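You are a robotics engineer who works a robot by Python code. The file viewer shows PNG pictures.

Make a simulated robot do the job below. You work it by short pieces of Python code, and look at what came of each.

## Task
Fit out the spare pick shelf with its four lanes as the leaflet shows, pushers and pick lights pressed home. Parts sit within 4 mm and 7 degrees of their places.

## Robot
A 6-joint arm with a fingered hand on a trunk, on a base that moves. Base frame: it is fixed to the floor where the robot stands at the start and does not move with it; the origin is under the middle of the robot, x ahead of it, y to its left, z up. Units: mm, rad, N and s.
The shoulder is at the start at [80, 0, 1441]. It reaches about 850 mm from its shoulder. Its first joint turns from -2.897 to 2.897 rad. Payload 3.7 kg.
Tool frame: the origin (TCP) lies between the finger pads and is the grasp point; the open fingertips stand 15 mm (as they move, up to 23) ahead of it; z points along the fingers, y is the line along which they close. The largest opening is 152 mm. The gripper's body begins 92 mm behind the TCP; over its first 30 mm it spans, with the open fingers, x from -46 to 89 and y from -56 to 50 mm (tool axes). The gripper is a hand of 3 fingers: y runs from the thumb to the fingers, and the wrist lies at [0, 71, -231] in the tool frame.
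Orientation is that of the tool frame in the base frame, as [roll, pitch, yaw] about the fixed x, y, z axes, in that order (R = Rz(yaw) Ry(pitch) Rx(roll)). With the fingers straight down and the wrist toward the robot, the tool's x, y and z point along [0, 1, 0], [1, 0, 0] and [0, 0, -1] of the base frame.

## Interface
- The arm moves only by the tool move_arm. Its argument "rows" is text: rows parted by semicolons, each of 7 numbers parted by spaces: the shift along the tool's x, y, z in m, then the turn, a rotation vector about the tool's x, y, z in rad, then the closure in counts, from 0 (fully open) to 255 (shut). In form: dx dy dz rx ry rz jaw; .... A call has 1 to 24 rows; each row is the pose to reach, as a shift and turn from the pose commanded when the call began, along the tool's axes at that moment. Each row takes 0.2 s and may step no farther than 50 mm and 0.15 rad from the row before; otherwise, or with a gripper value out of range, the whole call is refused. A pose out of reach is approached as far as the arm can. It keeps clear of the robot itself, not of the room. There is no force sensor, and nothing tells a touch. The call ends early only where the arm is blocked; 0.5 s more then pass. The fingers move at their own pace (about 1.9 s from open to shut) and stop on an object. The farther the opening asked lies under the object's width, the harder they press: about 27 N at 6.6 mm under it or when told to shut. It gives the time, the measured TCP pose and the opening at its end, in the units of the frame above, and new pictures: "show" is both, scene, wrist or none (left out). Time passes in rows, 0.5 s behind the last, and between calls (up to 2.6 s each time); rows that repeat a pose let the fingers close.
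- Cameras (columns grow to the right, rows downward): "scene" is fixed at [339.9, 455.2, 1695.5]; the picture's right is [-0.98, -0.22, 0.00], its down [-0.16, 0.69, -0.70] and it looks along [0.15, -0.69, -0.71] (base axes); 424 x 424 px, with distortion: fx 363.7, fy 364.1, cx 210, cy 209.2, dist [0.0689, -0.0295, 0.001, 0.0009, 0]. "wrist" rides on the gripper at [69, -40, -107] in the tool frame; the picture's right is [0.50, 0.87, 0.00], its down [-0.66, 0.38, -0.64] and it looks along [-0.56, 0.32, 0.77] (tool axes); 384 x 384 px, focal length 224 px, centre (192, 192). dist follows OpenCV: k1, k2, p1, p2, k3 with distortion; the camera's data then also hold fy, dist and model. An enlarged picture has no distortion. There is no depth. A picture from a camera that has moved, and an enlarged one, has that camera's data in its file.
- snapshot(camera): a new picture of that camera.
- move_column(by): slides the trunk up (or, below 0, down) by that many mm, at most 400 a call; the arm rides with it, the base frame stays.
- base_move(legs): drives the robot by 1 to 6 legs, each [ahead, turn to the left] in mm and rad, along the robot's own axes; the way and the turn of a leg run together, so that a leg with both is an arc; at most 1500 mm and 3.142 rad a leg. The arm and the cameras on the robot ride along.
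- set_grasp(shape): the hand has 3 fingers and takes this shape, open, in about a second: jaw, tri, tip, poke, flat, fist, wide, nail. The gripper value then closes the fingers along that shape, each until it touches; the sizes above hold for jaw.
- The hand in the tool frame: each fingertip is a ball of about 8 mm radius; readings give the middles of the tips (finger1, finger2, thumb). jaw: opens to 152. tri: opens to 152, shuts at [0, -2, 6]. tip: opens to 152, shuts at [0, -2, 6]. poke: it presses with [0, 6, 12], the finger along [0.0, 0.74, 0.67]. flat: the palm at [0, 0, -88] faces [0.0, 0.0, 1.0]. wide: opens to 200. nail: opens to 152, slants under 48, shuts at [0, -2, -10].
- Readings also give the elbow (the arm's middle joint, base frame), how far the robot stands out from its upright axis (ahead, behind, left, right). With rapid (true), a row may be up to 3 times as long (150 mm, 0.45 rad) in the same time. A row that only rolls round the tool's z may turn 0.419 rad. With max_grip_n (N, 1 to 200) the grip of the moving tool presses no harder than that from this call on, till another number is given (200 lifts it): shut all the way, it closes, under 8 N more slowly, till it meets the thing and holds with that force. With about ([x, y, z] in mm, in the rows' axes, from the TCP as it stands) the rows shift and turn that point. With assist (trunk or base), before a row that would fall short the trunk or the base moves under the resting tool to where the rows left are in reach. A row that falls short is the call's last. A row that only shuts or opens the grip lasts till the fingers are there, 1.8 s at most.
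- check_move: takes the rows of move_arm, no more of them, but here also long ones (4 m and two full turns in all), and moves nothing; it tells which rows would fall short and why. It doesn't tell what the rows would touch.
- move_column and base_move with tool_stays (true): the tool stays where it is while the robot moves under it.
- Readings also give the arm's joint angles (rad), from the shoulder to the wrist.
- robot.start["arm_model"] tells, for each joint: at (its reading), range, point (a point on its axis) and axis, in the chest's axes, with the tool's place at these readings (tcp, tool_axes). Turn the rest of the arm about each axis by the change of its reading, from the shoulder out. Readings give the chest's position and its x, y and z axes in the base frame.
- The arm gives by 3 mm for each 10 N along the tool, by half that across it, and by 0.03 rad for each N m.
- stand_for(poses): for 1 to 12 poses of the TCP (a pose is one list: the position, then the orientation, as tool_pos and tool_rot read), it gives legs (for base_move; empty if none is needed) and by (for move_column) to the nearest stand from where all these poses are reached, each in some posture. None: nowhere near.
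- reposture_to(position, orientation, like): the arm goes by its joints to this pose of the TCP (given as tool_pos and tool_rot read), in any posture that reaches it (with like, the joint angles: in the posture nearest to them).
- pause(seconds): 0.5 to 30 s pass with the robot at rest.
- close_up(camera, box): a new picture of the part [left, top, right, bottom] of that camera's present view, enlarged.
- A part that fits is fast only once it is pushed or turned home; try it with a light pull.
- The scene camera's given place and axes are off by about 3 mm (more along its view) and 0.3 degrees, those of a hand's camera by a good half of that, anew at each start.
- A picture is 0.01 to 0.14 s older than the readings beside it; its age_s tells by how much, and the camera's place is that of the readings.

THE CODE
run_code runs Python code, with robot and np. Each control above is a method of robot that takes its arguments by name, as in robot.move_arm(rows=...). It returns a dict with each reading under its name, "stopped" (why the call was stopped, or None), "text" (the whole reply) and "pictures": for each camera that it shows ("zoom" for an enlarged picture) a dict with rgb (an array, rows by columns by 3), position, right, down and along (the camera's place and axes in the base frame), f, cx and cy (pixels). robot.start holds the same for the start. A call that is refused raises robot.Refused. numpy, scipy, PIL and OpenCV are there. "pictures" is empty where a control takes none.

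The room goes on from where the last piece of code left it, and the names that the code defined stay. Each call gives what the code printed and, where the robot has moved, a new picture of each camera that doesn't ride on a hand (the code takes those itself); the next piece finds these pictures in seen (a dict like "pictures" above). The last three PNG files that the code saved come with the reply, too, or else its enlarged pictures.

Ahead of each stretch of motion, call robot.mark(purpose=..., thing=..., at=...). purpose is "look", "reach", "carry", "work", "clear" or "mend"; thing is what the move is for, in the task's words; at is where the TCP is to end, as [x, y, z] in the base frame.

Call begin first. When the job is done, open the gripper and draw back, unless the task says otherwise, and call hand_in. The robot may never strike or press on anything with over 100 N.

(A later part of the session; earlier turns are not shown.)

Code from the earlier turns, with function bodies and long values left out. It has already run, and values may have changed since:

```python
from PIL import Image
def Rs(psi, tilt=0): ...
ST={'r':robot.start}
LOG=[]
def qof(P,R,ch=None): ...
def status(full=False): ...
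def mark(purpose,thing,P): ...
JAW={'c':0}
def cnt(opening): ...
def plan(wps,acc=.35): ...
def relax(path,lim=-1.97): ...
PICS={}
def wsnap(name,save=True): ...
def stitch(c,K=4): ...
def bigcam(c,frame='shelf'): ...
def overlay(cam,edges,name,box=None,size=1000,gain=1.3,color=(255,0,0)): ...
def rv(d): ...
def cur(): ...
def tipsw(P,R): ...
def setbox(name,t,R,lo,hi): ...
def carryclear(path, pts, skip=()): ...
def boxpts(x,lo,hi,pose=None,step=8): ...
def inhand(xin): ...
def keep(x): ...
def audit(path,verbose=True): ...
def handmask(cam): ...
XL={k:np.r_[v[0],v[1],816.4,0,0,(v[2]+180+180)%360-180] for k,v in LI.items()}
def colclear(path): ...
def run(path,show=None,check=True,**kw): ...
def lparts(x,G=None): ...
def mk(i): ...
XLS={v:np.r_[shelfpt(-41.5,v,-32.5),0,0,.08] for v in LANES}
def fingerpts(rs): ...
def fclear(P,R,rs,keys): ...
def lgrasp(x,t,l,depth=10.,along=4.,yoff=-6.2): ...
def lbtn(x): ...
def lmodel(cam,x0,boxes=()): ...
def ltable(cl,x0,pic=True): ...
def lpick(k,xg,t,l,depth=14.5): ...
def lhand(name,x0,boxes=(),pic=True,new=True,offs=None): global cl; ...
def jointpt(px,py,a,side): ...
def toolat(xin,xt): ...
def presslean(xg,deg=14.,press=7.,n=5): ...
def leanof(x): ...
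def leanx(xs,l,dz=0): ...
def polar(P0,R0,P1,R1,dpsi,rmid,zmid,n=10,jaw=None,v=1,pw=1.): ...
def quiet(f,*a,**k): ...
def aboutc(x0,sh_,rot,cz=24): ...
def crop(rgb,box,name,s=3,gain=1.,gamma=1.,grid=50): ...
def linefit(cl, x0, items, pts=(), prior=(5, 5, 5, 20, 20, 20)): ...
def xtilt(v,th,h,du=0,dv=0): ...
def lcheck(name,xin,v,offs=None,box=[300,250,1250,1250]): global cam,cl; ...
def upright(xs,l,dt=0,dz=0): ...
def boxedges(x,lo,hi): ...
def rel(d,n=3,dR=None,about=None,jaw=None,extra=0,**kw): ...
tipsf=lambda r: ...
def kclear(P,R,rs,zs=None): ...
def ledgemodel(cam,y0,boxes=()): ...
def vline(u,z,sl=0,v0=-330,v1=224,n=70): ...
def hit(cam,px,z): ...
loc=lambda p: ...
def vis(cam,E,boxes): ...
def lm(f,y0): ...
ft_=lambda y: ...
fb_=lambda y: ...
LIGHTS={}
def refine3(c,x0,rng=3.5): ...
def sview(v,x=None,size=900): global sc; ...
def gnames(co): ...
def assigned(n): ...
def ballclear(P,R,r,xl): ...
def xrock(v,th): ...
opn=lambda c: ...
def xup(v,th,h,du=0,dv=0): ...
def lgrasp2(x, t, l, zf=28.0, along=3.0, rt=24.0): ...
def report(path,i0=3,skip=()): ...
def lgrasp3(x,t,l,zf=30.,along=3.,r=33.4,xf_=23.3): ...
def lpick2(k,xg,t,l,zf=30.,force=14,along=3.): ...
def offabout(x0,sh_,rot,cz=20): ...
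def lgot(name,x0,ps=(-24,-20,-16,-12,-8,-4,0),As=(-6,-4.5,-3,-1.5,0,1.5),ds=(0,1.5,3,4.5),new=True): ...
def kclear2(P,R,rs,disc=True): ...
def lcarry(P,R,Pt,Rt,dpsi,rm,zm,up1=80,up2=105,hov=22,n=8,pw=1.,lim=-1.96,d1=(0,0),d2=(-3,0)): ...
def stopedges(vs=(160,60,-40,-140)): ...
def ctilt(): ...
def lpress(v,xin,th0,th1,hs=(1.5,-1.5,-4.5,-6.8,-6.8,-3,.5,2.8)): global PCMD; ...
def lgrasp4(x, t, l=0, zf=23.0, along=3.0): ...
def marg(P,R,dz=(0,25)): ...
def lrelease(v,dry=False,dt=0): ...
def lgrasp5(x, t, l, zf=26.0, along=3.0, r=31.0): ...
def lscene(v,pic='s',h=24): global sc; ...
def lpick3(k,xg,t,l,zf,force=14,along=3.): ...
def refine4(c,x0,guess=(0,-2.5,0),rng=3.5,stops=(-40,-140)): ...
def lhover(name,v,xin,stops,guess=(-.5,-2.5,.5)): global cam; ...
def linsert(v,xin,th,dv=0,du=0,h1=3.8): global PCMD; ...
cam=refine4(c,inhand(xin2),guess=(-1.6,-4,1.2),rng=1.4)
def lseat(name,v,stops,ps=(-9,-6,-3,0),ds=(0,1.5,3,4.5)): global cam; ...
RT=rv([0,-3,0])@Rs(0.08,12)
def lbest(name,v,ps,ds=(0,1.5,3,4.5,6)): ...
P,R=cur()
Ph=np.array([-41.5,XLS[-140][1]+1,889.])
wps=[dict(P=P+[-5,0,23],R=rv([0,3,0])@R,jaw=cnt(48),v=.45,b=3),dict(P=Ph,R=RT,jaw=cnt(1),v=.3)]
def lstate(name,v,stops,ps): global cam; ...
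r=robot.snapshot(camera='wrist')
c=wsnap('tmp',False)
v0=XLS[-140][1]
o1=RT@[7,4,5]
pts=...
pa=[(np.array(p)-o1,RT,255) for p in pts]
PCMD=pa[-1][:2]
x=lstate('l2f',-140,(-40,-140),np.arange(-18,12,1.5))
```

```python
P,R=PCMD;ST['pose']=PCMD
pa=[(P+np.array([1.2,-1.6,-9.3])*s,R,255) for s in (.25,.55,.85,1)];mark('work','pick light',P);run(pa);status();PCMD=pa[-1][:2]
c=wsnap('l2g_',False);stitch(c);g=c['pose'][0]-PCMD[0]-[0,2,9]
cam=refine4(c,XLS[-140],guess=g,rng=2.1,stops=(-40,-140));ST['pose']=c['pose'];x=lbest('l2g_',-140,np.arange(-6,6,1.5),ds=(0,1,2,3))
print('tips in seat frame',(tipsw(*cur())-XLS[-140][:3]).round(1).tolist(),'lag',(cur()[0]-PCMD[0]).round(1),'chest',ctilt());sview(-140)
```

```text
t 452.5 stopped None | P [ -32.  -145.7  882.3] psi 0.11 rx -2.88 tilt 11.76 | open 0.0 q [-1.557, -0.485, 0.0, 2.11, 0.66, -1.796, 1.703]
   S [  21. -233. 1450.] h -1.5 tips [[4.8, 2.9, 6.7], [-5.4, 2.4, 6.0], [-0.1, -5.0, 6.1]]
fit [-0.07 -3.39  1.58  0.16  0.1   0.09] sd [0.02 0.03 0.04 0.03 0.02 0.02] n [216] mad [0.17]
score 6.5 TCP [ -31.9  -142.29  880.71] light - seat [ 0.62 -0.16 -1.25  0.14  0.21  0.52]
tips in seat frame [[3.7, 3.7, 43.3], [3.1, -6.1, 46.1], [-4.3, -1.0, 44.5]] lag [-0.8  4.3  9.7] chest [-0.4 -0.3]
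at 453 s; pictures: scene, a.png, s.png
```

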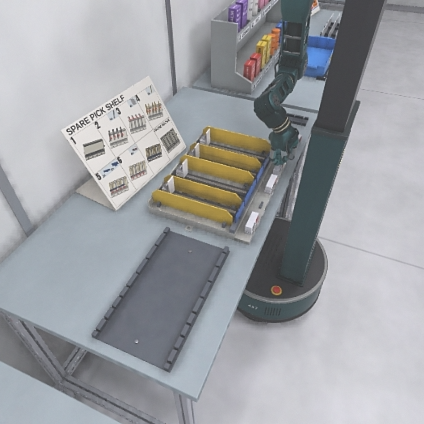

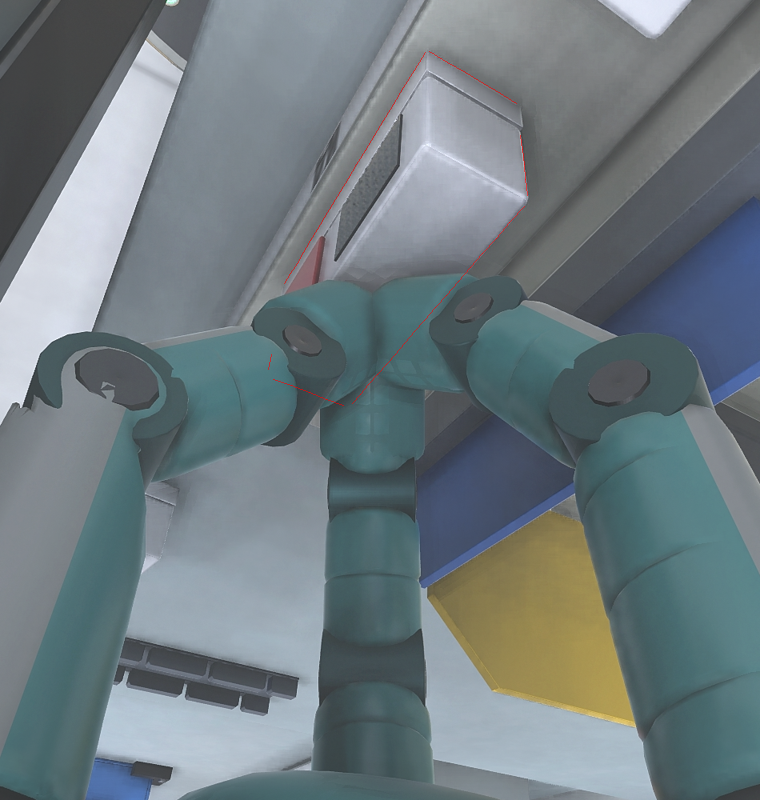

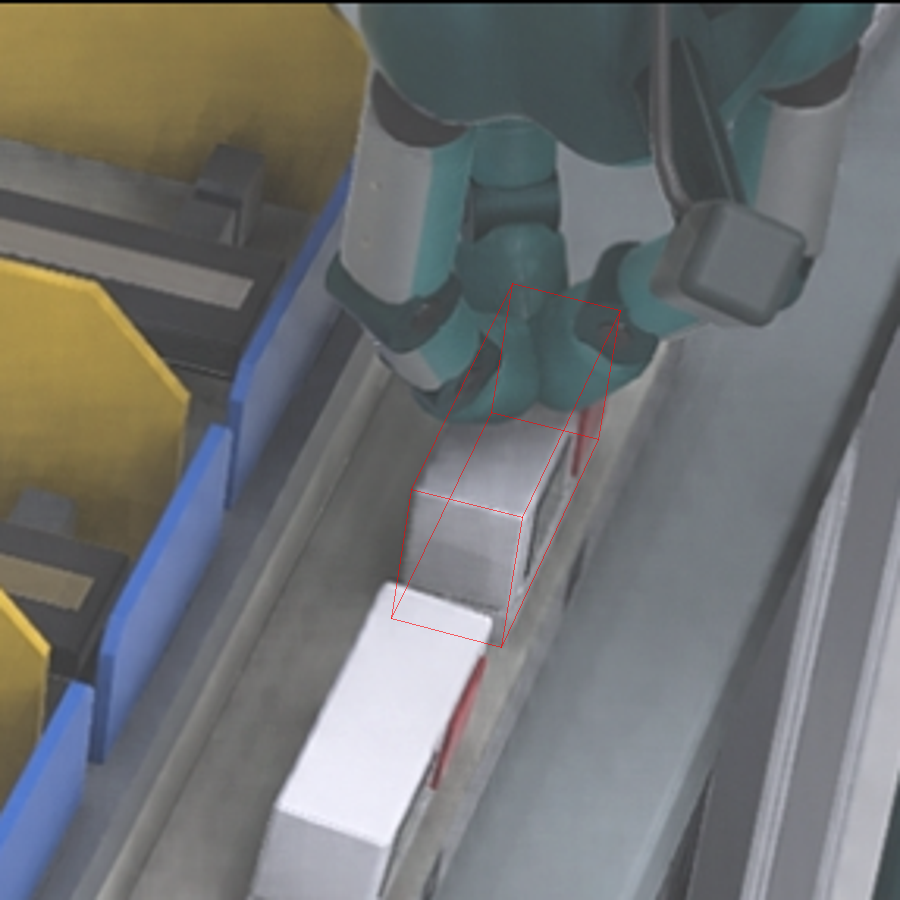

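```python
LIGHTS[-140]=XLS[-140].copy();setbox('li-140',XLS[-140][:3],rv(XLS[-140][3:]),(-12,-35,0),(11,35,32))
ST['pose']=PCMD;P,R=PCMD;R4=rv([0,-2,0])@Rs(0.08,2);v0=XLS[-40][1];Ph=np.array([-35.,v0,888.])
wps=[dict(P=P+[-.5,4,27],v=.45,b=10),dict(P=Ph+[0,-8,11],R=R4,v=.7,b=10),dict(P=Ph,v=.3)]
pa=plan(wps);assert audit(pa) and colclear(pa)>10;print([p[0].round(0).tolist() for p in pa])
mark('mend','pick light',Ph);run(pa);status();PCMD=pa[-1][:2]
c=wsnap('l3d',False);stitch(c)
cam=refine4(c,XLS[-40],guess=(-.8,-2.7,1),rng=2.8,stops=(60,-40,-140));ST['pose']=c['pose'];x=lbest('l3d',-40,np.arange(-9,3,1.5),ds=(0,1,2,3))
print('tips in seat frame',(tipsw(*cur())-XLS[-40][:3]).round(1).tolist(),'lag',(cur()[0]-PCMD[0]).round(1));overlay(cam,list(cam['E'])+boxedges(XLS[-140],(-11,-35,0),(11,35,32)),'b',box=[250,0,1536,1250],size=1000,gain=1.2)
```

```text
rows 7 min margin 0.17 at 1 elbow min 2.03 body 81 at 0 max dq 0.06 zmin 878 end q [-1.57 -0.29  0.    2.03  0.67 -1.74  1.67]
hand to column 30
[[-31.0, -146.0, 878.0], [-32.0, -141.0, 895.0], [-33.0, -116.0, 898.0], [-34.0, -86.0, 899.0], [-35.0, -60.0, 899.0], [-35.0, -47.0, 894.0], [-35.0, -43.0, 888.0]]
t 454.4 stopped None | P [-36.9 -45.  889. ] psi 359.99 rx -1.87 tilt 2.29 | open 0.0 q [-1.569, -0.298, 0.0, 2.033, 0.675, -1.749, 1.677]
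   S [  22. -233. 1450.] h -1.5 tips [[4.8, 2.9, 6.7], [-5.4, 2.4, 6.0], [0.2, -6.6, 6.5]]
fit [-1.71 -2.86  0.99  0.2   0.35  0.07] sd [0.04 0.03 0.03 0.03 0.03 0.01] n [322] mad [0.17]
score 7.7 TCP [-35.18 -42.17 888.01] light - seat [ 0.7  -0.34  0.21  0.06 -5.97 -0.04]
tips in seat frame [[0.4, 5.0, 51.2], [-0.2, -5.1, 52.4], [-9.1, 0.5, 51.3]] lag [-0.2  0.5  0. ]
at 454 s; pictures: scene, a.png, b.png
```

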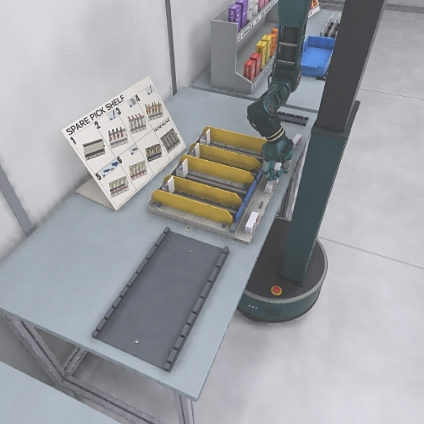

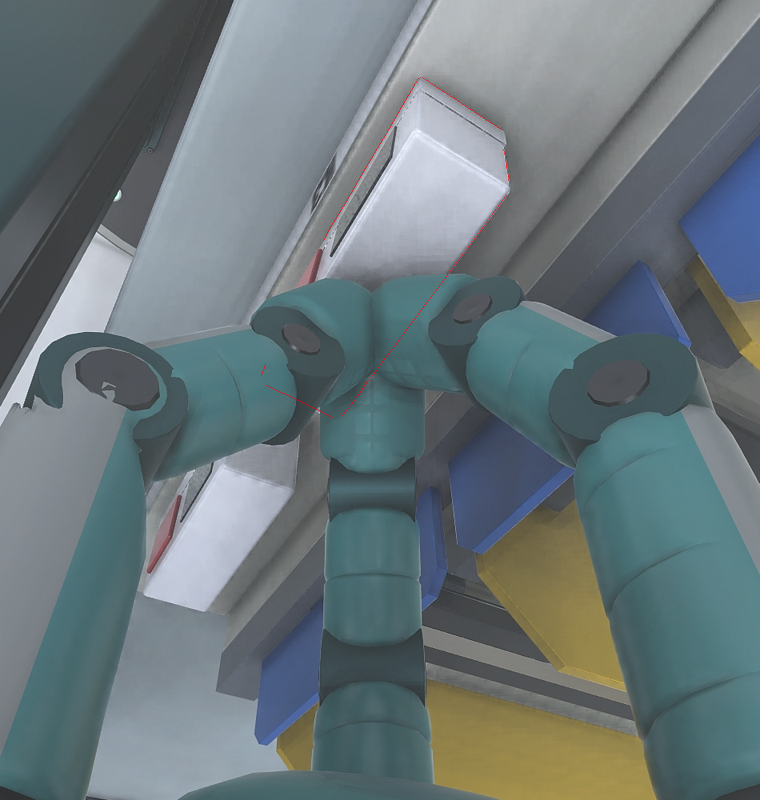

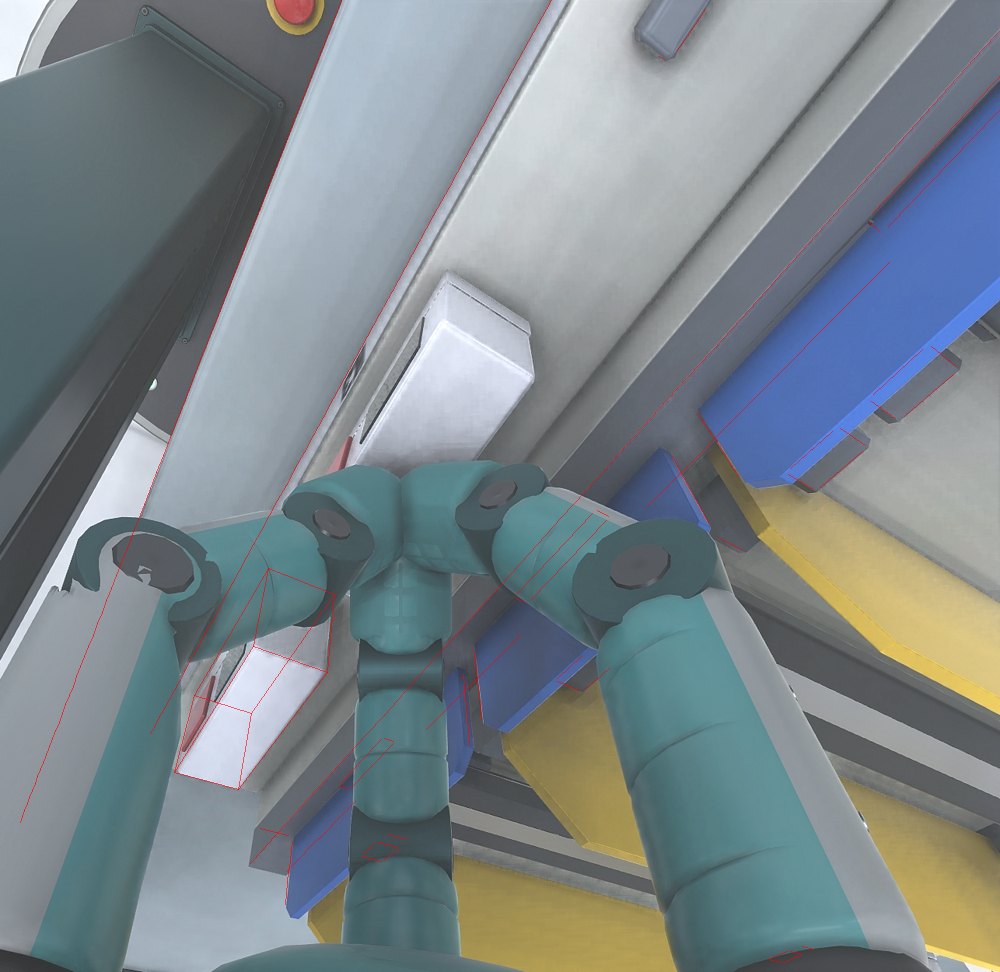

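```python
P,R=cur()
pa=[(P+d,R,255) for d in ([.8,-.4,-3],[1,-.4,-6.2],[1.8,-.4,-8.5],[3.2,-.5,-11.5],[4.3,-.6,-14.5],[4.7,-.7,-16.5])]
mark('work','pick light',P+[4,0,-8]);run(pa);status();PCMD=pa[-1][:2]
c=wsnap('l3e',False);stitch(c)
cam=refine4(c,XLS[-40],guess=(-.8,-2.7,1),rng=2.8,stops=(60,-40,-140));ST['pose']=c['pose'];x=lbest('l3e',-40,np.arange(-9,6,1.5),ds=(0,1,2,3))
print('tips in seat frame',(tipsw(*cur())-XLS[-40][:3]).round(1).tolist(),'lag',(cur()[0]-PCMD[0]).round(1));sview(-40)
```

```text
t 455.8 stopped None | P [-31.4 -46.  880.6] psi 0.14 rx -1.64 tilt 1.78 | open 0.0 q [-1.541, -0.298, 0.0, 2.002, 0.677, -1.737, 1.628]
   S [  21. -235. 1451.] h -1.5 tips [[6.9, 2.6, 5.5], [-5.4, 2.4, 6.0], [0.6, -5.3, 5.6]]
fit [-0.18 -3.13  0.18  0.22  0.25  0.09] sd [0.03 0.03 0.03 0.03 0.03 0.01] n [334] mad [0.22]
score 7.6 TCP [-31.23 -42.9  880.41] light - seat [ 0.45 -0.33 -0.57 -0.97 -1.49 -0.35]
tips in seat frame [[3.9, 6.5, 44.8], [3.8, -5.8, 44.7], [-3.9, 0.2, 44.6]] lag [-0.8 -0.   8.9]
at 456 s; pictures: scene, a.png, s.png
```

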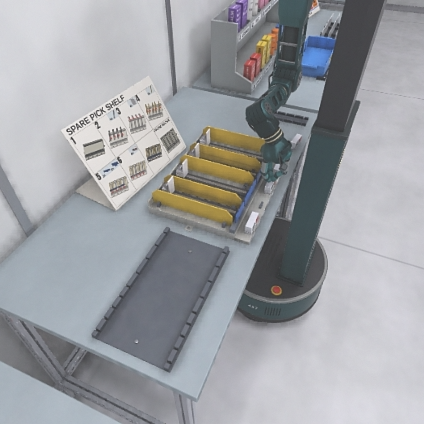

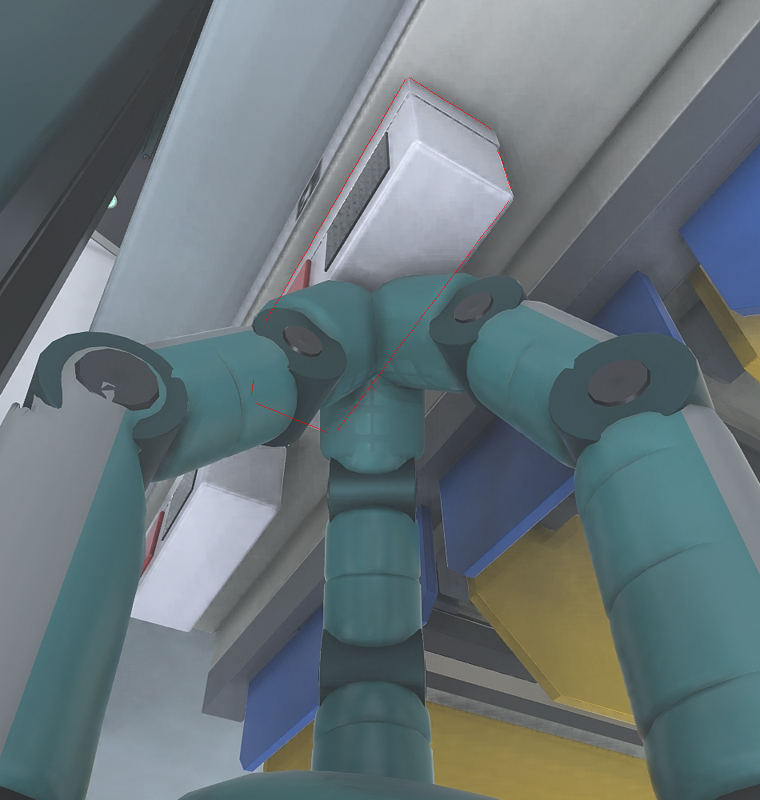

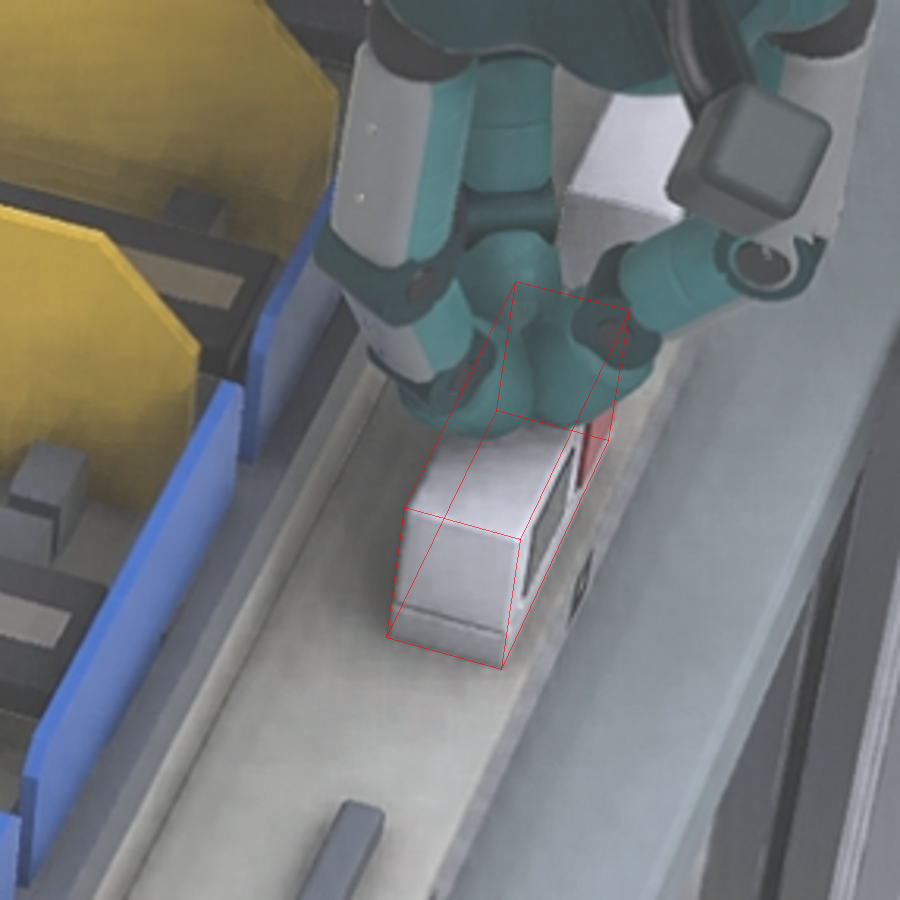

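```python
ca_=handmask(bigcam(PICS['l2c']));x1=ltable(ca_,XL['L1']);print(x1.round(1));XL['L1']=np.r_[x1[:2],816.4,0,0,x1[5]];setbox('L1',XL['L1'][:3],rv(XL['L1'][3:]),(-12,-35,0),(11,35,32))
ST['pose']=PCMD;P,R=cur()
for t,l in ((-5,0),(-7,0),(-7,4),(-10,0)):
    Pg,Rg=lgrasp5(XL['L1'],t,l,24.5,r=32);print(t,l,marg(Pg,Rg,(0,45)),qof(Pg,Rg).round(2),round(quiet(colclear,[(Pg,Rg,cnt(48))])))
Pg,Rg=lgrasp5(XL['L1'],-7,0,24.5,r=32);Ph=Pg+[0,0,44]
def lreach(P,R,Ph,Rg,dpsi,rm,zm,up1,up2,jaw,n=12,d2=(0,0)):
    P1=P+[0,2,up1];P2=Ph+[*d2,up2]
    wps=[dict(P=P1,b=35,v=.8)]+polar(P1,R,P2,Rg,dpsi,rm,zm,n=n,jaw=jaw)+[dict(P=Ph,v=.55)]
    for i,w in enumerate(wps[1:5]): w['jaw']=int(JAW['c']+(jaw-JAW['c'])*(i+1)/4)
    return relax(plan(wps),-1.96)
for rm,zm in ((270,985),(300,985),(320,975)):
    path=lreach(P,R,Ph,Rg,-8,rm,zm,85,30,cnt(48));report(path,2)
print([(p.round(0).tolist(),round(float(np.degrees(np.arccos(-r[2,2]))))) for p,r,j in path])
```

```text
fit [ -46.88 -350.16  815.57   -7.6 ] sd [0.17 0.79 0.35 0.19] n [52] mad [0.16]
[ -46.9 -350.2  815.6    0.     0.    -7.6]
-5 0 A0.12 [ 1.49 -0.44  0.    1.96 -0.68 -1.71 -1.44] 24
-7 0 A0.14 [ 1.5  -0.42  0.    1.94 -0.67 -1.73 -1.48] 24
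-7 4 A0.14 [ 1.61 -0.43  0.    1.96 -0.62 -1.67 -1.57] 21
-10 0 A0.11 [ 1.51 -0.39  0.    1.91 -0.68 -1.77 -1.52] 24
rows 26 min margin 0.05 at 7 elbow min 1.98 body -17 at 14 max dq 0.21 zmin 879 end q [ 1.5  -0.44  0.    2.11 -0.7  -1.86 -1.58]
clearance [('pu-140', (24, 9, 10)), ('L1', (27, 23, 5)), ('pu-40', (38, 7, 10)), ('sp-40', (40, 0, 0))]
hand to column 24
max lean 45 zmax 986
rows 28 min margin 0.05 at 8 elbow min 1.98 body 11 at 15 max dq 0.20 zmin 879 end q [ 1.5  -0.44  0.    2.11 -0.7  -1.86 -1.58]
clearance [('L1', (27, 25, 5)), ('pu-40', (31, 8, 10)), ('pu-140', (35, 9, 10)), ('dv0', (40, 1, 0))]
hand to column 24
max lean 46 zmax 986
rows 30 min margin 0.05 at 5 elbow min 1.98 body 35 at 16 max dq 0.19 zmin 879 end q [ 1.5  -0.44  0.    2.11 -0.7  -1.86 -1.58]
clearance [('pu-40', (20, 8, 10)), ('L1', (27, 27, 5)), ('pu-140', (29, 11, 12)), ('dv0', (38, 2, 5))]
hand to column 24
max lean 44 zmax 977
[([-30.0, -43.0, 879.0], 3), ([-30.0, -42.0, 902.0], 3), ([-29.0, -40.0, 936.0], 3), ([-6.0, -23.0, 959.0], 2), ([31.0, 0.0, 964.0], 7), ([74.0, 13.0, 967.0], 12), ([118.0, 17.0, 970.0], 17), ([162.0, 9.0, 972.0], 21), ([204.0, -5.0, 974.0], 25), ([242.0, -29.0, 976.0], 29), ([275.0, -59.0, 976.0], 33), ([301.0, -95.0, 977.0], 36), ([321.0, -135.0, 977.0], 40), ([334.0, -178.0, 977.0], 43), ([337.0, -223.0, 976.0], 44), ([335.0, -267.0, 975.0], 44), ([323.0, -310.0, 973.0], 43), ([305.0, -351.0, 971.0], 40), ([279.0, -387.0, 969.0], 36), ([247.0, -418.0, 966.0], 32), ([209.0, -441.0, 963.0], 28), ([167.0, -457.0, 959.0], 23), ([123.0, -463.0, 954.0], 18), ([79.0, -458.0, 949.0], 13), ([38.0, -443.0, 943.0], 8), ([2.0, -417.0, 936.0], 3), ([-23.0, -382.0, 928.0], 3), ([-37.0, -353.0, 919.0], 7), ([-39.0, -349.0, 898.0], 7), ([-39.0, -349.0, 891.0], 7)]
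at 456 s; pictures: a.png
```

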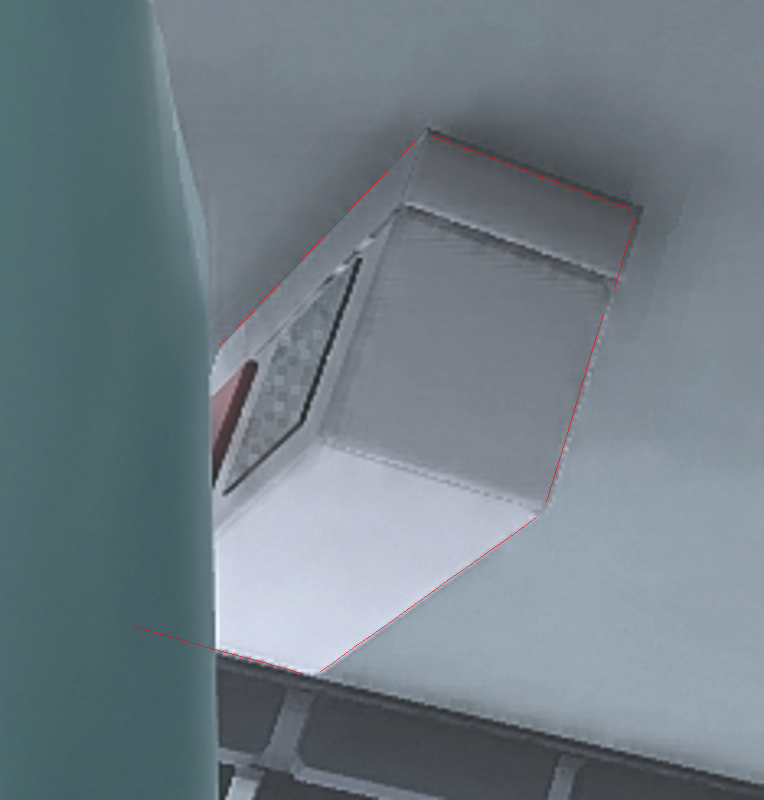

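```python
Pg,Rg=lgrasp5(XL['L1'],-5,0,24.5,r=32);Ph=Pg+[0,0,44]
path=lreach(P,R,Ph,Rg,-8,310,985,85,30,cnt(48));ok,mc,cm=report(path,2);assert ok and mc>12 and cm>18
mark('reach','pick light',Pg);run(path);status()
c=wsnap('l1h',False);stitch(c);cl=handmask(bigcam(c));xg=ltable(cl,XL['L1']);print(xg.round(2))
for v,n in ((-40,'b'),(-140,'c')): lscene(v,n)
```

```text
rows 29 min margin 0.05 at 5 elbow min 1.98 body 21 at 15 max dq 0.20 zmin 879 end q [ 1.49 -0.46  0.    2.13 -0.7  -1.83 -1.55]
clearance [('L1', (27, 26, 5)), ('pu-40', (28, 8, 10)), ('pu-140', (39, 10, 12)), ('sp-40', (39, 0, 0))]
hand to column 24
max lean 46 zmax 986
t 463.8 stopped None | P [ -38.  -350.8  891.6] psi 352.76 rx 0.09 tilt -5.39 | open 48.3 q [1.491, -0.445, 0.0, 2.124, -0.7, -1.841, -1.562]
   S [  21. -233. 1450.] h -1.5 tips [[28.6, 16.2, 5.8], [-27.5, 16.2, 6.6], [0.2, -32.5, 5.7]]
fit [ -47.53 -348.97  817.46   -7.41] sd [0.03 0.05 0.13 0.07] n [67] mad [0.09]
[ -47.53 -348.97  817.46    0.      0.     -7.41]
fit [-0.53 -0.1  -0.03] sd [0.34 0.2  0.75] n [24] mad [0.27]
-40 [ 7.6 -1.   0.   2.   0. ] u,h,tilt [-0.53 -0.1  -0.03]
fit [-0.75 -0.07  0.42] sd [0.32 0.3  0.76] n [16] mad [0.2]
-140 [ 6.5  0.5  0.   0.  -4. ] u,h,tilt [-0.75 -0.07  0.42]
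at 464 s; pictures: scene, a.png, b.png, c.png
```

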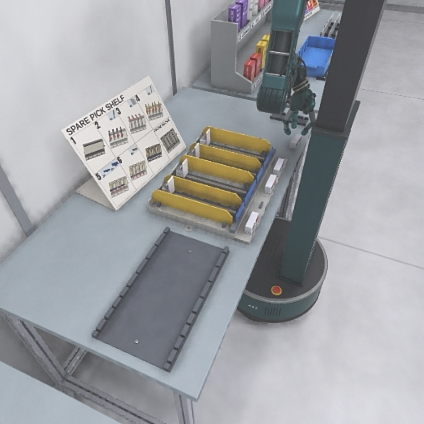

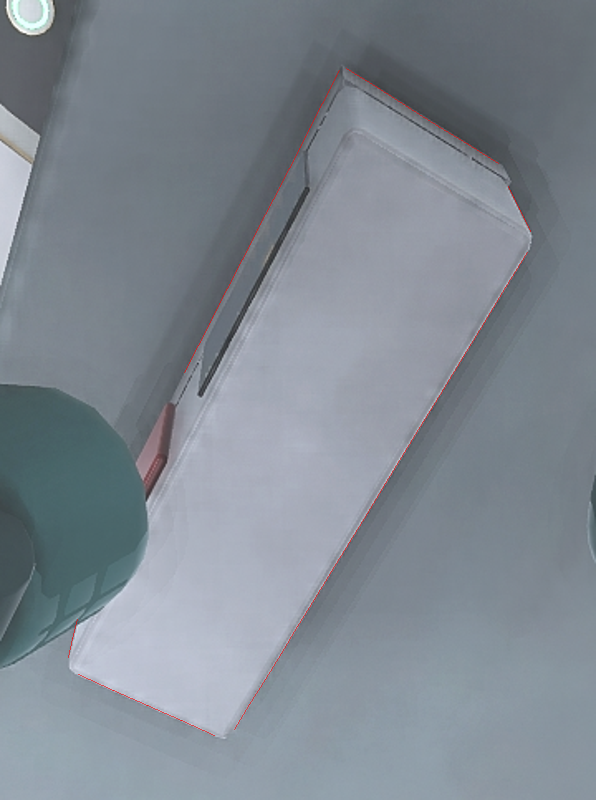

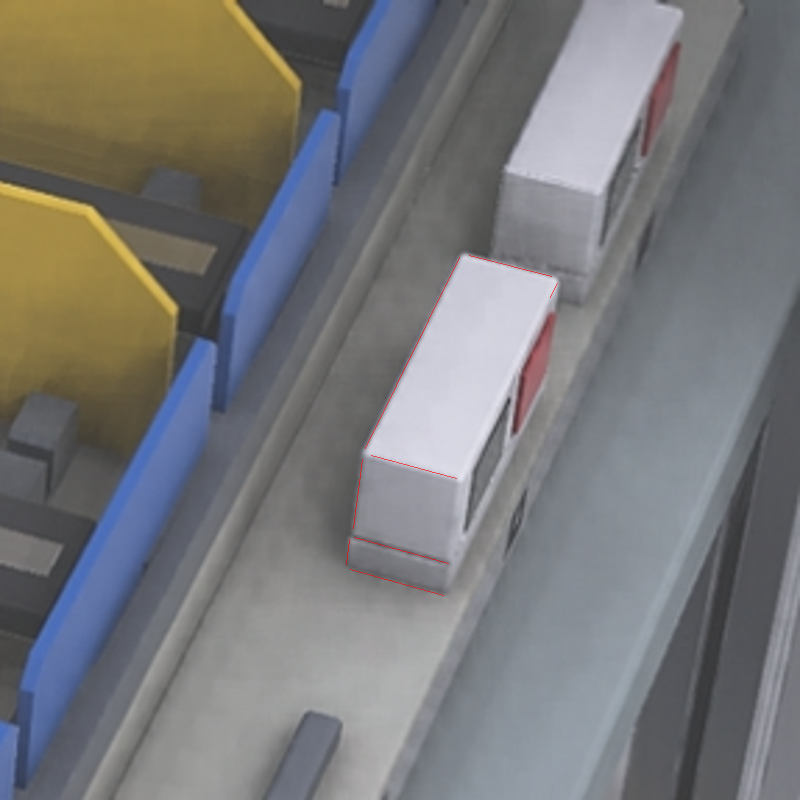

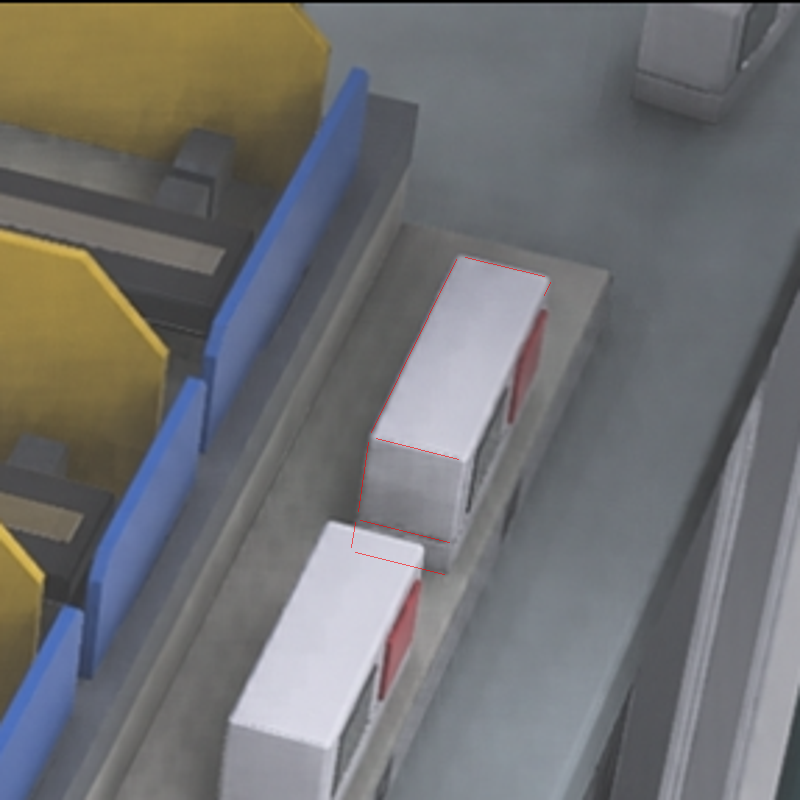

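```python
lpick3('L1',xg,-5,0,24.5,force=12)
x=lgot('l1g',xg,ps=(-9,-6,-3,0,3),As=(-4.5,-3,-1.5,0,1.5),ds=(-1.5,0,1.5,3));xin=keep(x)
tp=np.array(ST['r']['fingertips']);rs=np.hypot(tp[:,0],tp[:,1])
for th in (2.5,4,5,6):
    Pt,Rt=toolat(xin,xup(60,-th,11*np.sin(np.radians(th))));print(th,Pt.round(1),marg(Pt,Rt),kclear2(Pt,Rt,rs),kclear2(Pt,Rt,rs,False))
P,R=cur();LP=boxpts(x,(-12,-35,0),(11,35,32));Pt,Rt=toolat(xin,xup(60,-4,.8))
for rm,zm in ((300,1005),(320,1005),(340,1005)):
    path=lcarry(P,R,Pt,Rt,8,rm,zm,up1=75,up2=95,n=12);report(path,2);carryclear(path[2:],LP,skip=('table',))
```

```text
rows 4 min margin 0.18 at 0 elbow min 1.96 body 73 at 0 max dq 0.06 zmin 848 end q [ 1.49 -0.45  0.    1.96 -0.68 -1.71 -1.45]
hand clearance [('rail', (72, 3, 2)), ('shelf', (79, 3, 2)), ('ledge', (86, 3, 1)), ('dv-200', (91, 3, 2))]
t 465.0 stopped None | P [ -37.5 -349.4  846.6] psi 352.34 rx -0.09 tilt -4.93 | open 48.3 q [1.499, -0.445, 0.0, 1.962, -0.674, -1.71, -1.45]
   S [  21. -233. 1450.] h -1.5 tips [[28.6, 16.2, 5.8], [-27.5, 16.2, 6.6], [0.2, -32.5, 5.7]]
chest tilt [0. 0.]
[[24.2, 31.5, 27.2], [24.2, -24.3, 21.5], [-24.5, 3.1, 24.8]]
t 466.3 stopped None | P [ -37.7 -349.5  846.6] psi 352.34 rx -0.09 tilt -4.93 | open 29.8 q [1.499, -0.445, 0.0, 1.96, -0.675, -1.71, -1.45]
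   S [  21. -233. 1450.] h -1.5 tips [[16.7, 9.0, 4.2], [-16.0, 8.7, 4.0], [0.4, -24.0, 6.8]]
scores [6.57, 6.57, 6.57, 5.81] [ -43.43 -351.23  817.06   -0.12   -4.62   -7.98]
moved in its own frame [ 4.36 -1.71 -0.4 ] [ 0.18 -4.61 -0.57]
scores [7.4] [ -43.43 -351.23  817.06   -0.12   -4.62   -7.97]
moved in its own frame [0. 0. 0.] [-0.01 -0.    0.01]
lean in hand -4.5 [[16.5, 19.6, 25.5], [16.1, -12.9, 23.1], [-16.7, 3.5, 24.1]]
2.5 [-26.1  59.9 859.8] B0.31 {60: -5.3, 'rail': 2.0} {60: -3.9, 'rail': 5.0}
4 [-26.9  59.9 860.2] B0.31 {60: -3.8, 'rail': 3.4} {60: -1.9, 'rail': 6.3}
5 [-27.4  59.9 860.5] B0.32 {60: -2.8, 'rail': 4.4} {60: -0.5}
6 [-27.9  59.9 860.8] B0.32 {60: -1.8, 'rail': 5.3} {60: 0.8}
rows 30 min margin 0.05 at 23 elbow min 1.79 body 2 at 11 max dq 0.23 zmin 855 end q [-1.51 -0.07  0.    1.79  0.72 -1.68  1.54]
clearance [('sp60', (12, 27, 6)), ('dv0', (15, 27, 7)), ('rail', (16, 27, 5)), ('dv120', (20, 27, 2))]
hand to column 33
max lean 50 zmax 1006
carried [('pu-40', (19, 16)), ('ledge', (22, 27)), ('rail', (24, 26)), ('shelf', (25, 27))]
rows 32 min margin 0.05 at 25 elbow min 1.79 body 22 at 13 max dq 0.21 zmin 854 end q [-1.51 -0.07  0.    1.79  0.72 -1.68  1.54]
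clearance [('sp60', (12, 29, 6)), ('dv0', (15, 29, 7)), ('rail', (16, 29, 5)), ('dv120', (20, 29, 2))]
hand to column 33
max lean 50 zmax 1006
carried [('pu-40', (19, 18)), ('ledge', (22, 29)), ('rail', (24, 28)), ('shelf', (25, 29))]
rows 33 min margin 0.05 at 22 elbow min 1.79 body 42 at 13 max dq 0.20 zmin 854 end q [-1.51 -0.07  0.    1.79  0.72 -1.68  1.54]
clearance [('sp60', (12, 30, 6)), ('dv0', (15, 30, 7)), ('rail', (16, 30, 5)), ('dv120', (20, 30, 2))]
hand to column 33
max lean 50 zmax 1006
carried [('ledge', (22, 30)), ('rail', (24, 29)), ('shelf', (25, 30)), ('pu-40', (26, 19))]
at 466 s; pictures: scene, a.png
```

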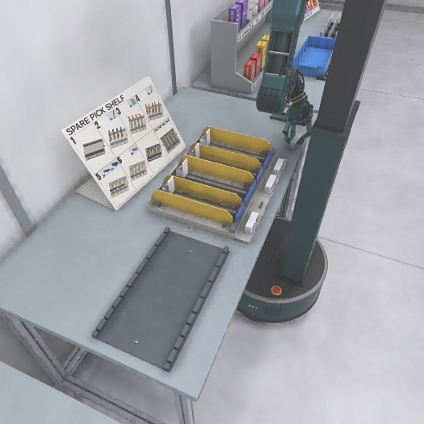

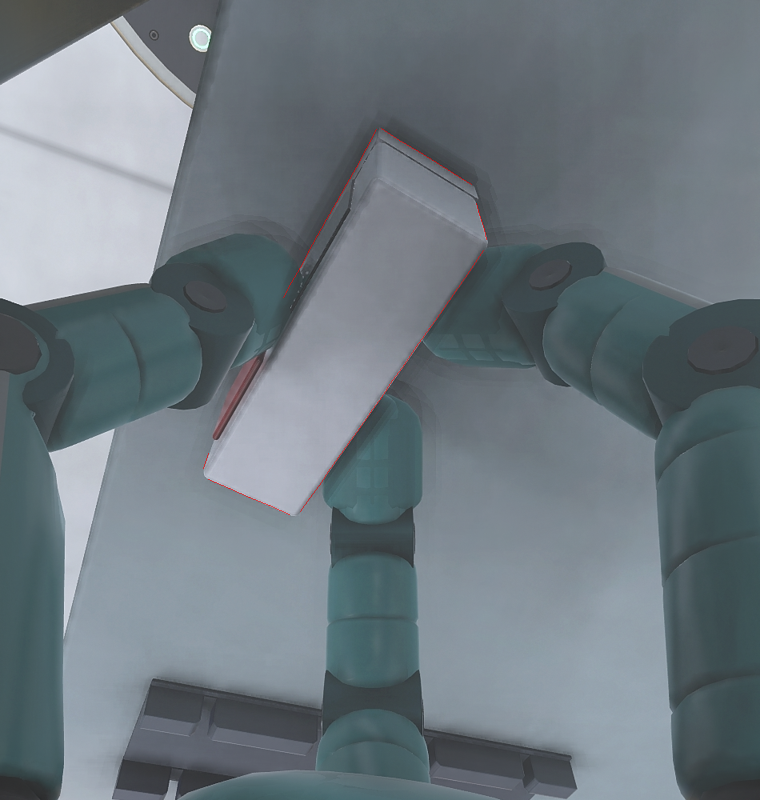

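```python
Pt,Rt=toolat(xin,xup(60,-9,1.7));path=lcarry(P,R,Pt,Rt,8,335,1005,up1=75,up2=95,n=12);ok,mc,cm=report(path,2);cc=carryclear(path[2:],LP,skip=('table',))
assert ok and mc>10 and cc>15 and cm>20
mark('carry','pick light',Pt);run(path);status()
x=lhover('l1a',60,xin,(160,60,-40))
E=list(cam['E'])+stopedges((60,-40))
for v in (160,-40): E+=boxedges(XLS[v],(-11,-35,31.5),(11,35,31.6))
overlay(cam,E,'b',box=[250,0,1536,1300],size=1100,gain=1.2)
```

```text
rows 32 min margin 0.05 at 8 elbow min 1.82 body 38 at 12 max dq 0.20 zmin 855 end q [-1.59 -0.07  0.    1.82  0.62 -1.66  1.61]
clearance [('sp60', (16, 29, 6)), ('rail', (19, 29, 5)), ('dv0', (21, 29, 7)), ('dv120', (27, 29, 2))]
hand to column 33
max lean 50 zmax 1006
carried [('ledge', (22, 29)), ('rail', (24, 28)), ('pu-40', (24, 18)), ('shelf', (26, 29))]
t 475.1 stopped None | P [-33.1  59.8 884.5] psi 0.44 rx -4.09 tilt -4.59 | open 28.7 q [-1.599, -0.068, 0.0, 1.813, 0.63, -1.655, 1.616]
   S [  21. -233. 1450.] h -1.5 tips [[11.6, 7.0, 1.8], [-12.2, 6.3, 3.3], [0.6, -26.2, 7.6]]
fit [-0.42 -3.01  1.58 -0.04  0.12 -0.02] sd [0.02 0.03 0.03 0.02 0.01 0.01] n [339] mad [0.19]
scores [5.92, 5.9, 5.86, 5.78] [-39.31  61.09 852.52  -3.33  -7.57   0.17]
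moved in its own frame [-3.46  0.9  -0.04] [-3.26  1.17  0.27]
scores [5.69] [-39.36  61.06 852.44  -3.25  -7.8   -0.04]
moved in its own frame [-0.06 -0.02 -0.08] [ 0.07 -0.22 -0.21]
lean in hand -3.6 [[17.7, 11.9, 28.8], [16.9, -11.5, 24.0], [-15.8, 1.5, 23.5]]
TCP [-32.63  62.83 882.93] light - seat [-6.77  3.72 22.44 -3.25 -7.8  -0.12] vs. held before [-3.46  0.87 -0.65 -3.2   0.94 -0.18]
at 475 s; pictures: scene, a.png, b.png
```

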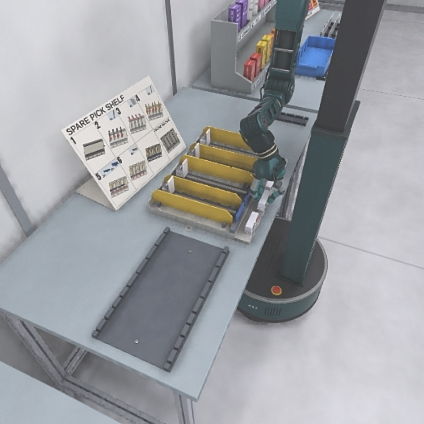

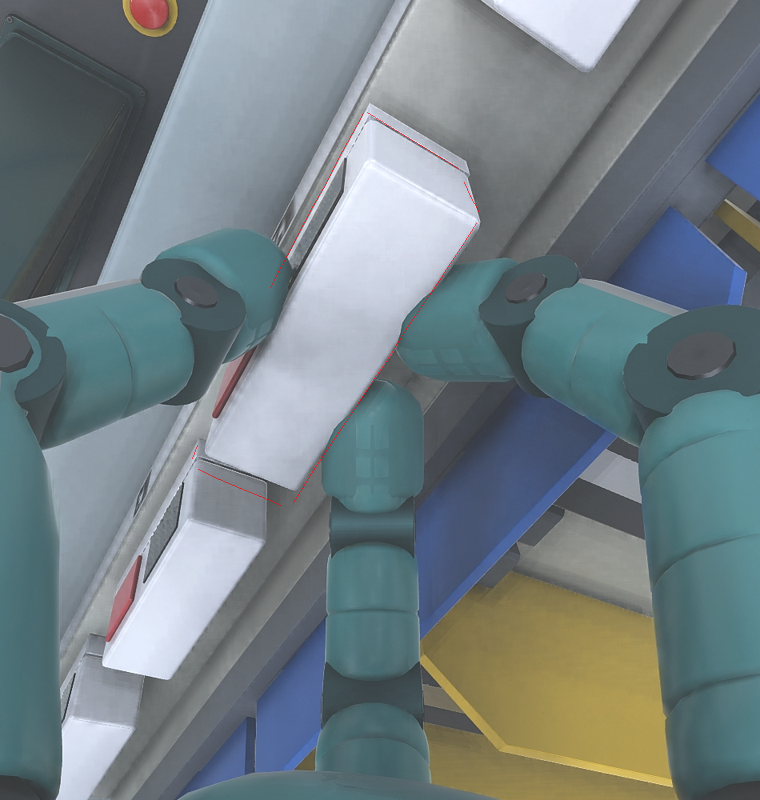

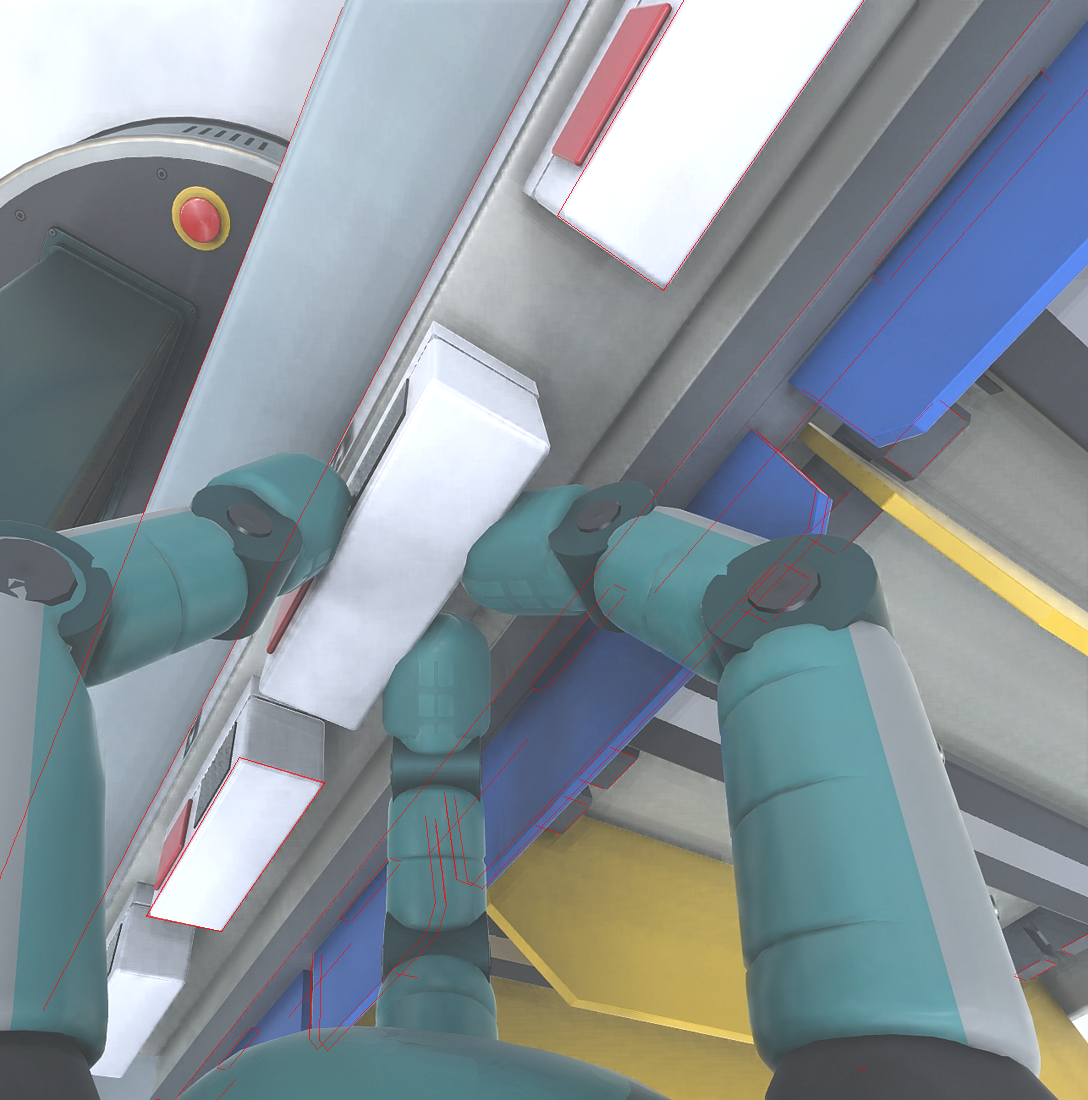

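```python
x0=inhand(xin)
offs=[offabout(x0,[a,b_,d],[r,p,w],26) for a in (-4,-3,-2,-1) for b_ in (-1.5,0,1.5) for d in (-9,-7.5,-6,-4.5,-3) for r in (-3,0,3) for p in (-6,-3,0,3,6) for w in (-1.5,0,1.5)]
x=lhand('l1a',x0,offs=offs,pic=False,new=False)
for i in range(2): x=lhand('l1a',x,new=False,offs=[np.zeros(6)])
print('lean in hand',leanof(x),((tipsw(*cur())-x[:3])@rv(x[3:])).round(1).tolist(),'light - seat',(x-XLS[60]).round(2));sview(60,x)
```

```text
scores [7.63, 7.63, 7.38, 7.37] [-38.57  62.85 848.7    2.27  -6.1    0.88]
moved in its own frame [-3.3   2.67 -3.93] [2.38 2.63 0.56]
scores [7.51] [-38.41  62.72 848.59   1.38  -6.82   1.09]
moved in its own frame [ 0.14 -0.14 -0.12] [-0.88 -0.71  0.27]
scores [7.41] [-38.57  62.85 848.7    2.27  -6.11   0.87]
moved in its own frame [-0.14  0.14  0.13] [ 0.88  0.7  -0.28]
lean in hand -1.9 [[16.6, 12.8, 31.8], [15.7, -10.9, 29.3], [-16.9, 2.2, 26.7]] light - seat [-5.98  5.51 18.7   2.27 -6.11  0.79]
at 475 s; pictures: a.png, s.png
```

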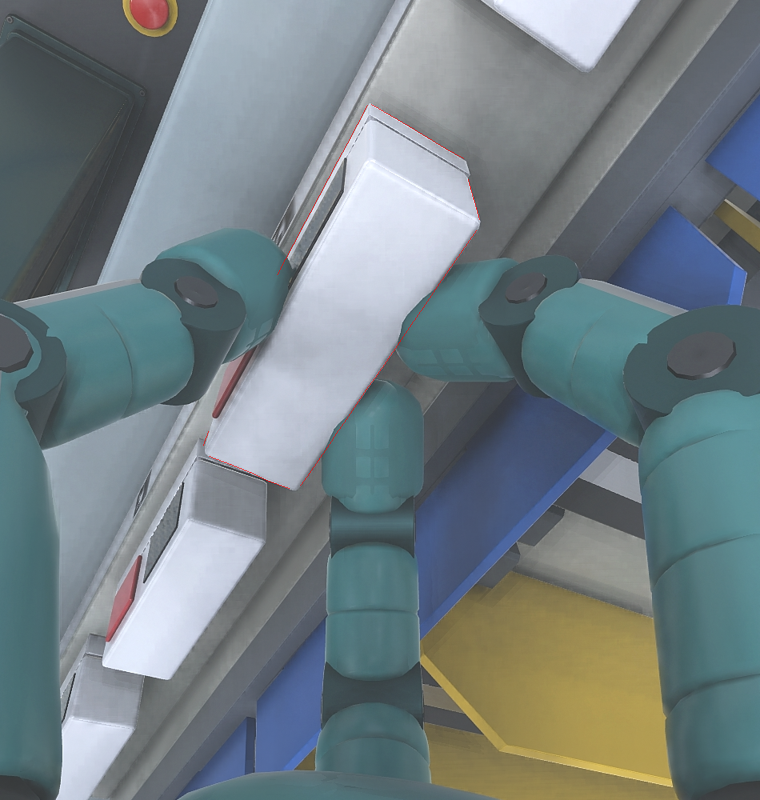

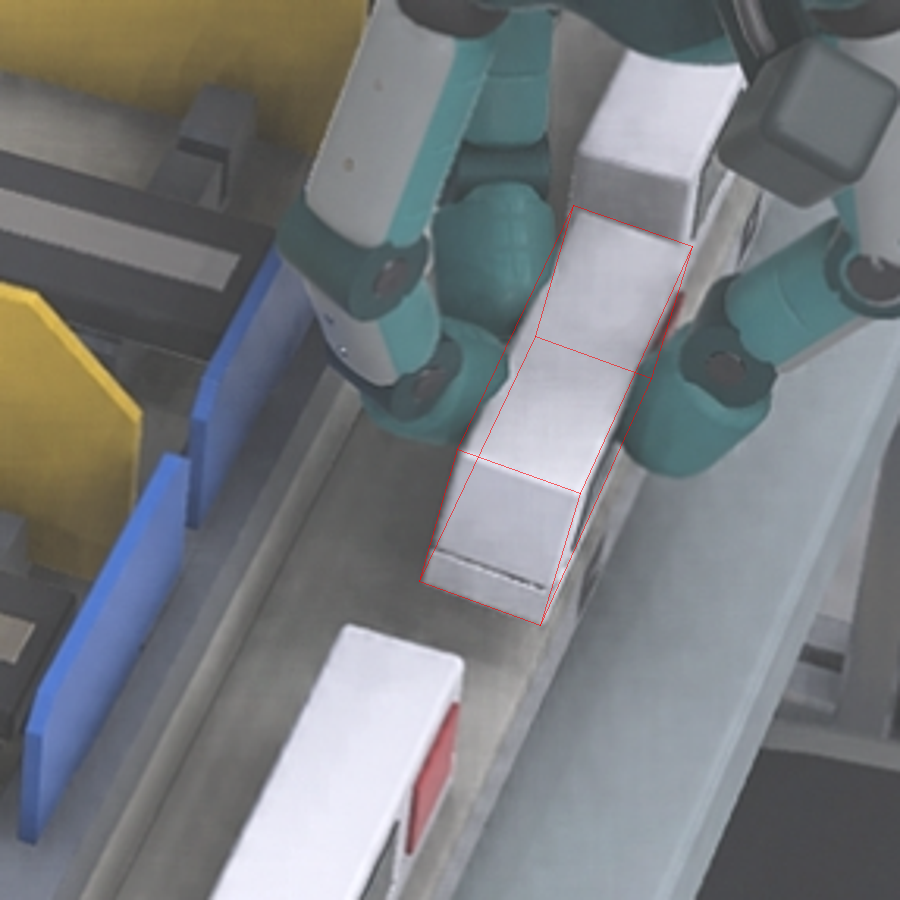

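```python
x=np.array([-38.49,62.78,848.65,1.8,-6.45,.98]);xin=keep(x);tp=np.array(ST['r']['fingertips']);rs=np.hypot(tp[:,0],tp[:,1])
for th in (0,1.5,3,4.5):
    Pt,Rt=toolat(xin,xup(60,-th,11*np.sin(np.radians(th))));print(th,Pt.round(1),marg(Pt,Rt),kclear2(Pt,Rt,rs),kclear2(Pt,Rt,rs,False),'open',kclear2(Pt-[4,0,0],Rt,(29,29,29)),kclear2(Pt-[4,0,0],Rt,(29,29,29),False))
Image.new('RGB',(8,8)).save('a.png')
```

```text
0 [-22.9  58.3 863.4] B0.27 {60: -3.3, 'rail': 5.8} {60: -1.5, 'rail': 6.0} open {60: -4.0, -40: 6.6, 'rail': 3.2} {60: -3.0, -40: 6.6, 'rail': 3.2}
1.5 [-23.8  58.3 863.9] B0.28 {60: -1.9} {60: 0.5} open {60: -2.4, 'rail': 4.3} {60: -0.8, 'rail': 4.3}
3 [-24.7  58.3 864.4] B0.29 {60: -0.5} {60: 2.6} open {60: -0.9, 'rail': 5.5} {60: 1.3, 'rail': 5.5}
4.5 [-25.6  58.3 864.9] B0.30 {60: 1.3} {60: 4.7} open {60: 0.6, 'rail': 6.5} {60: 3.4, 'rail': 6.5}
at 475 s; pictures: a.png
```

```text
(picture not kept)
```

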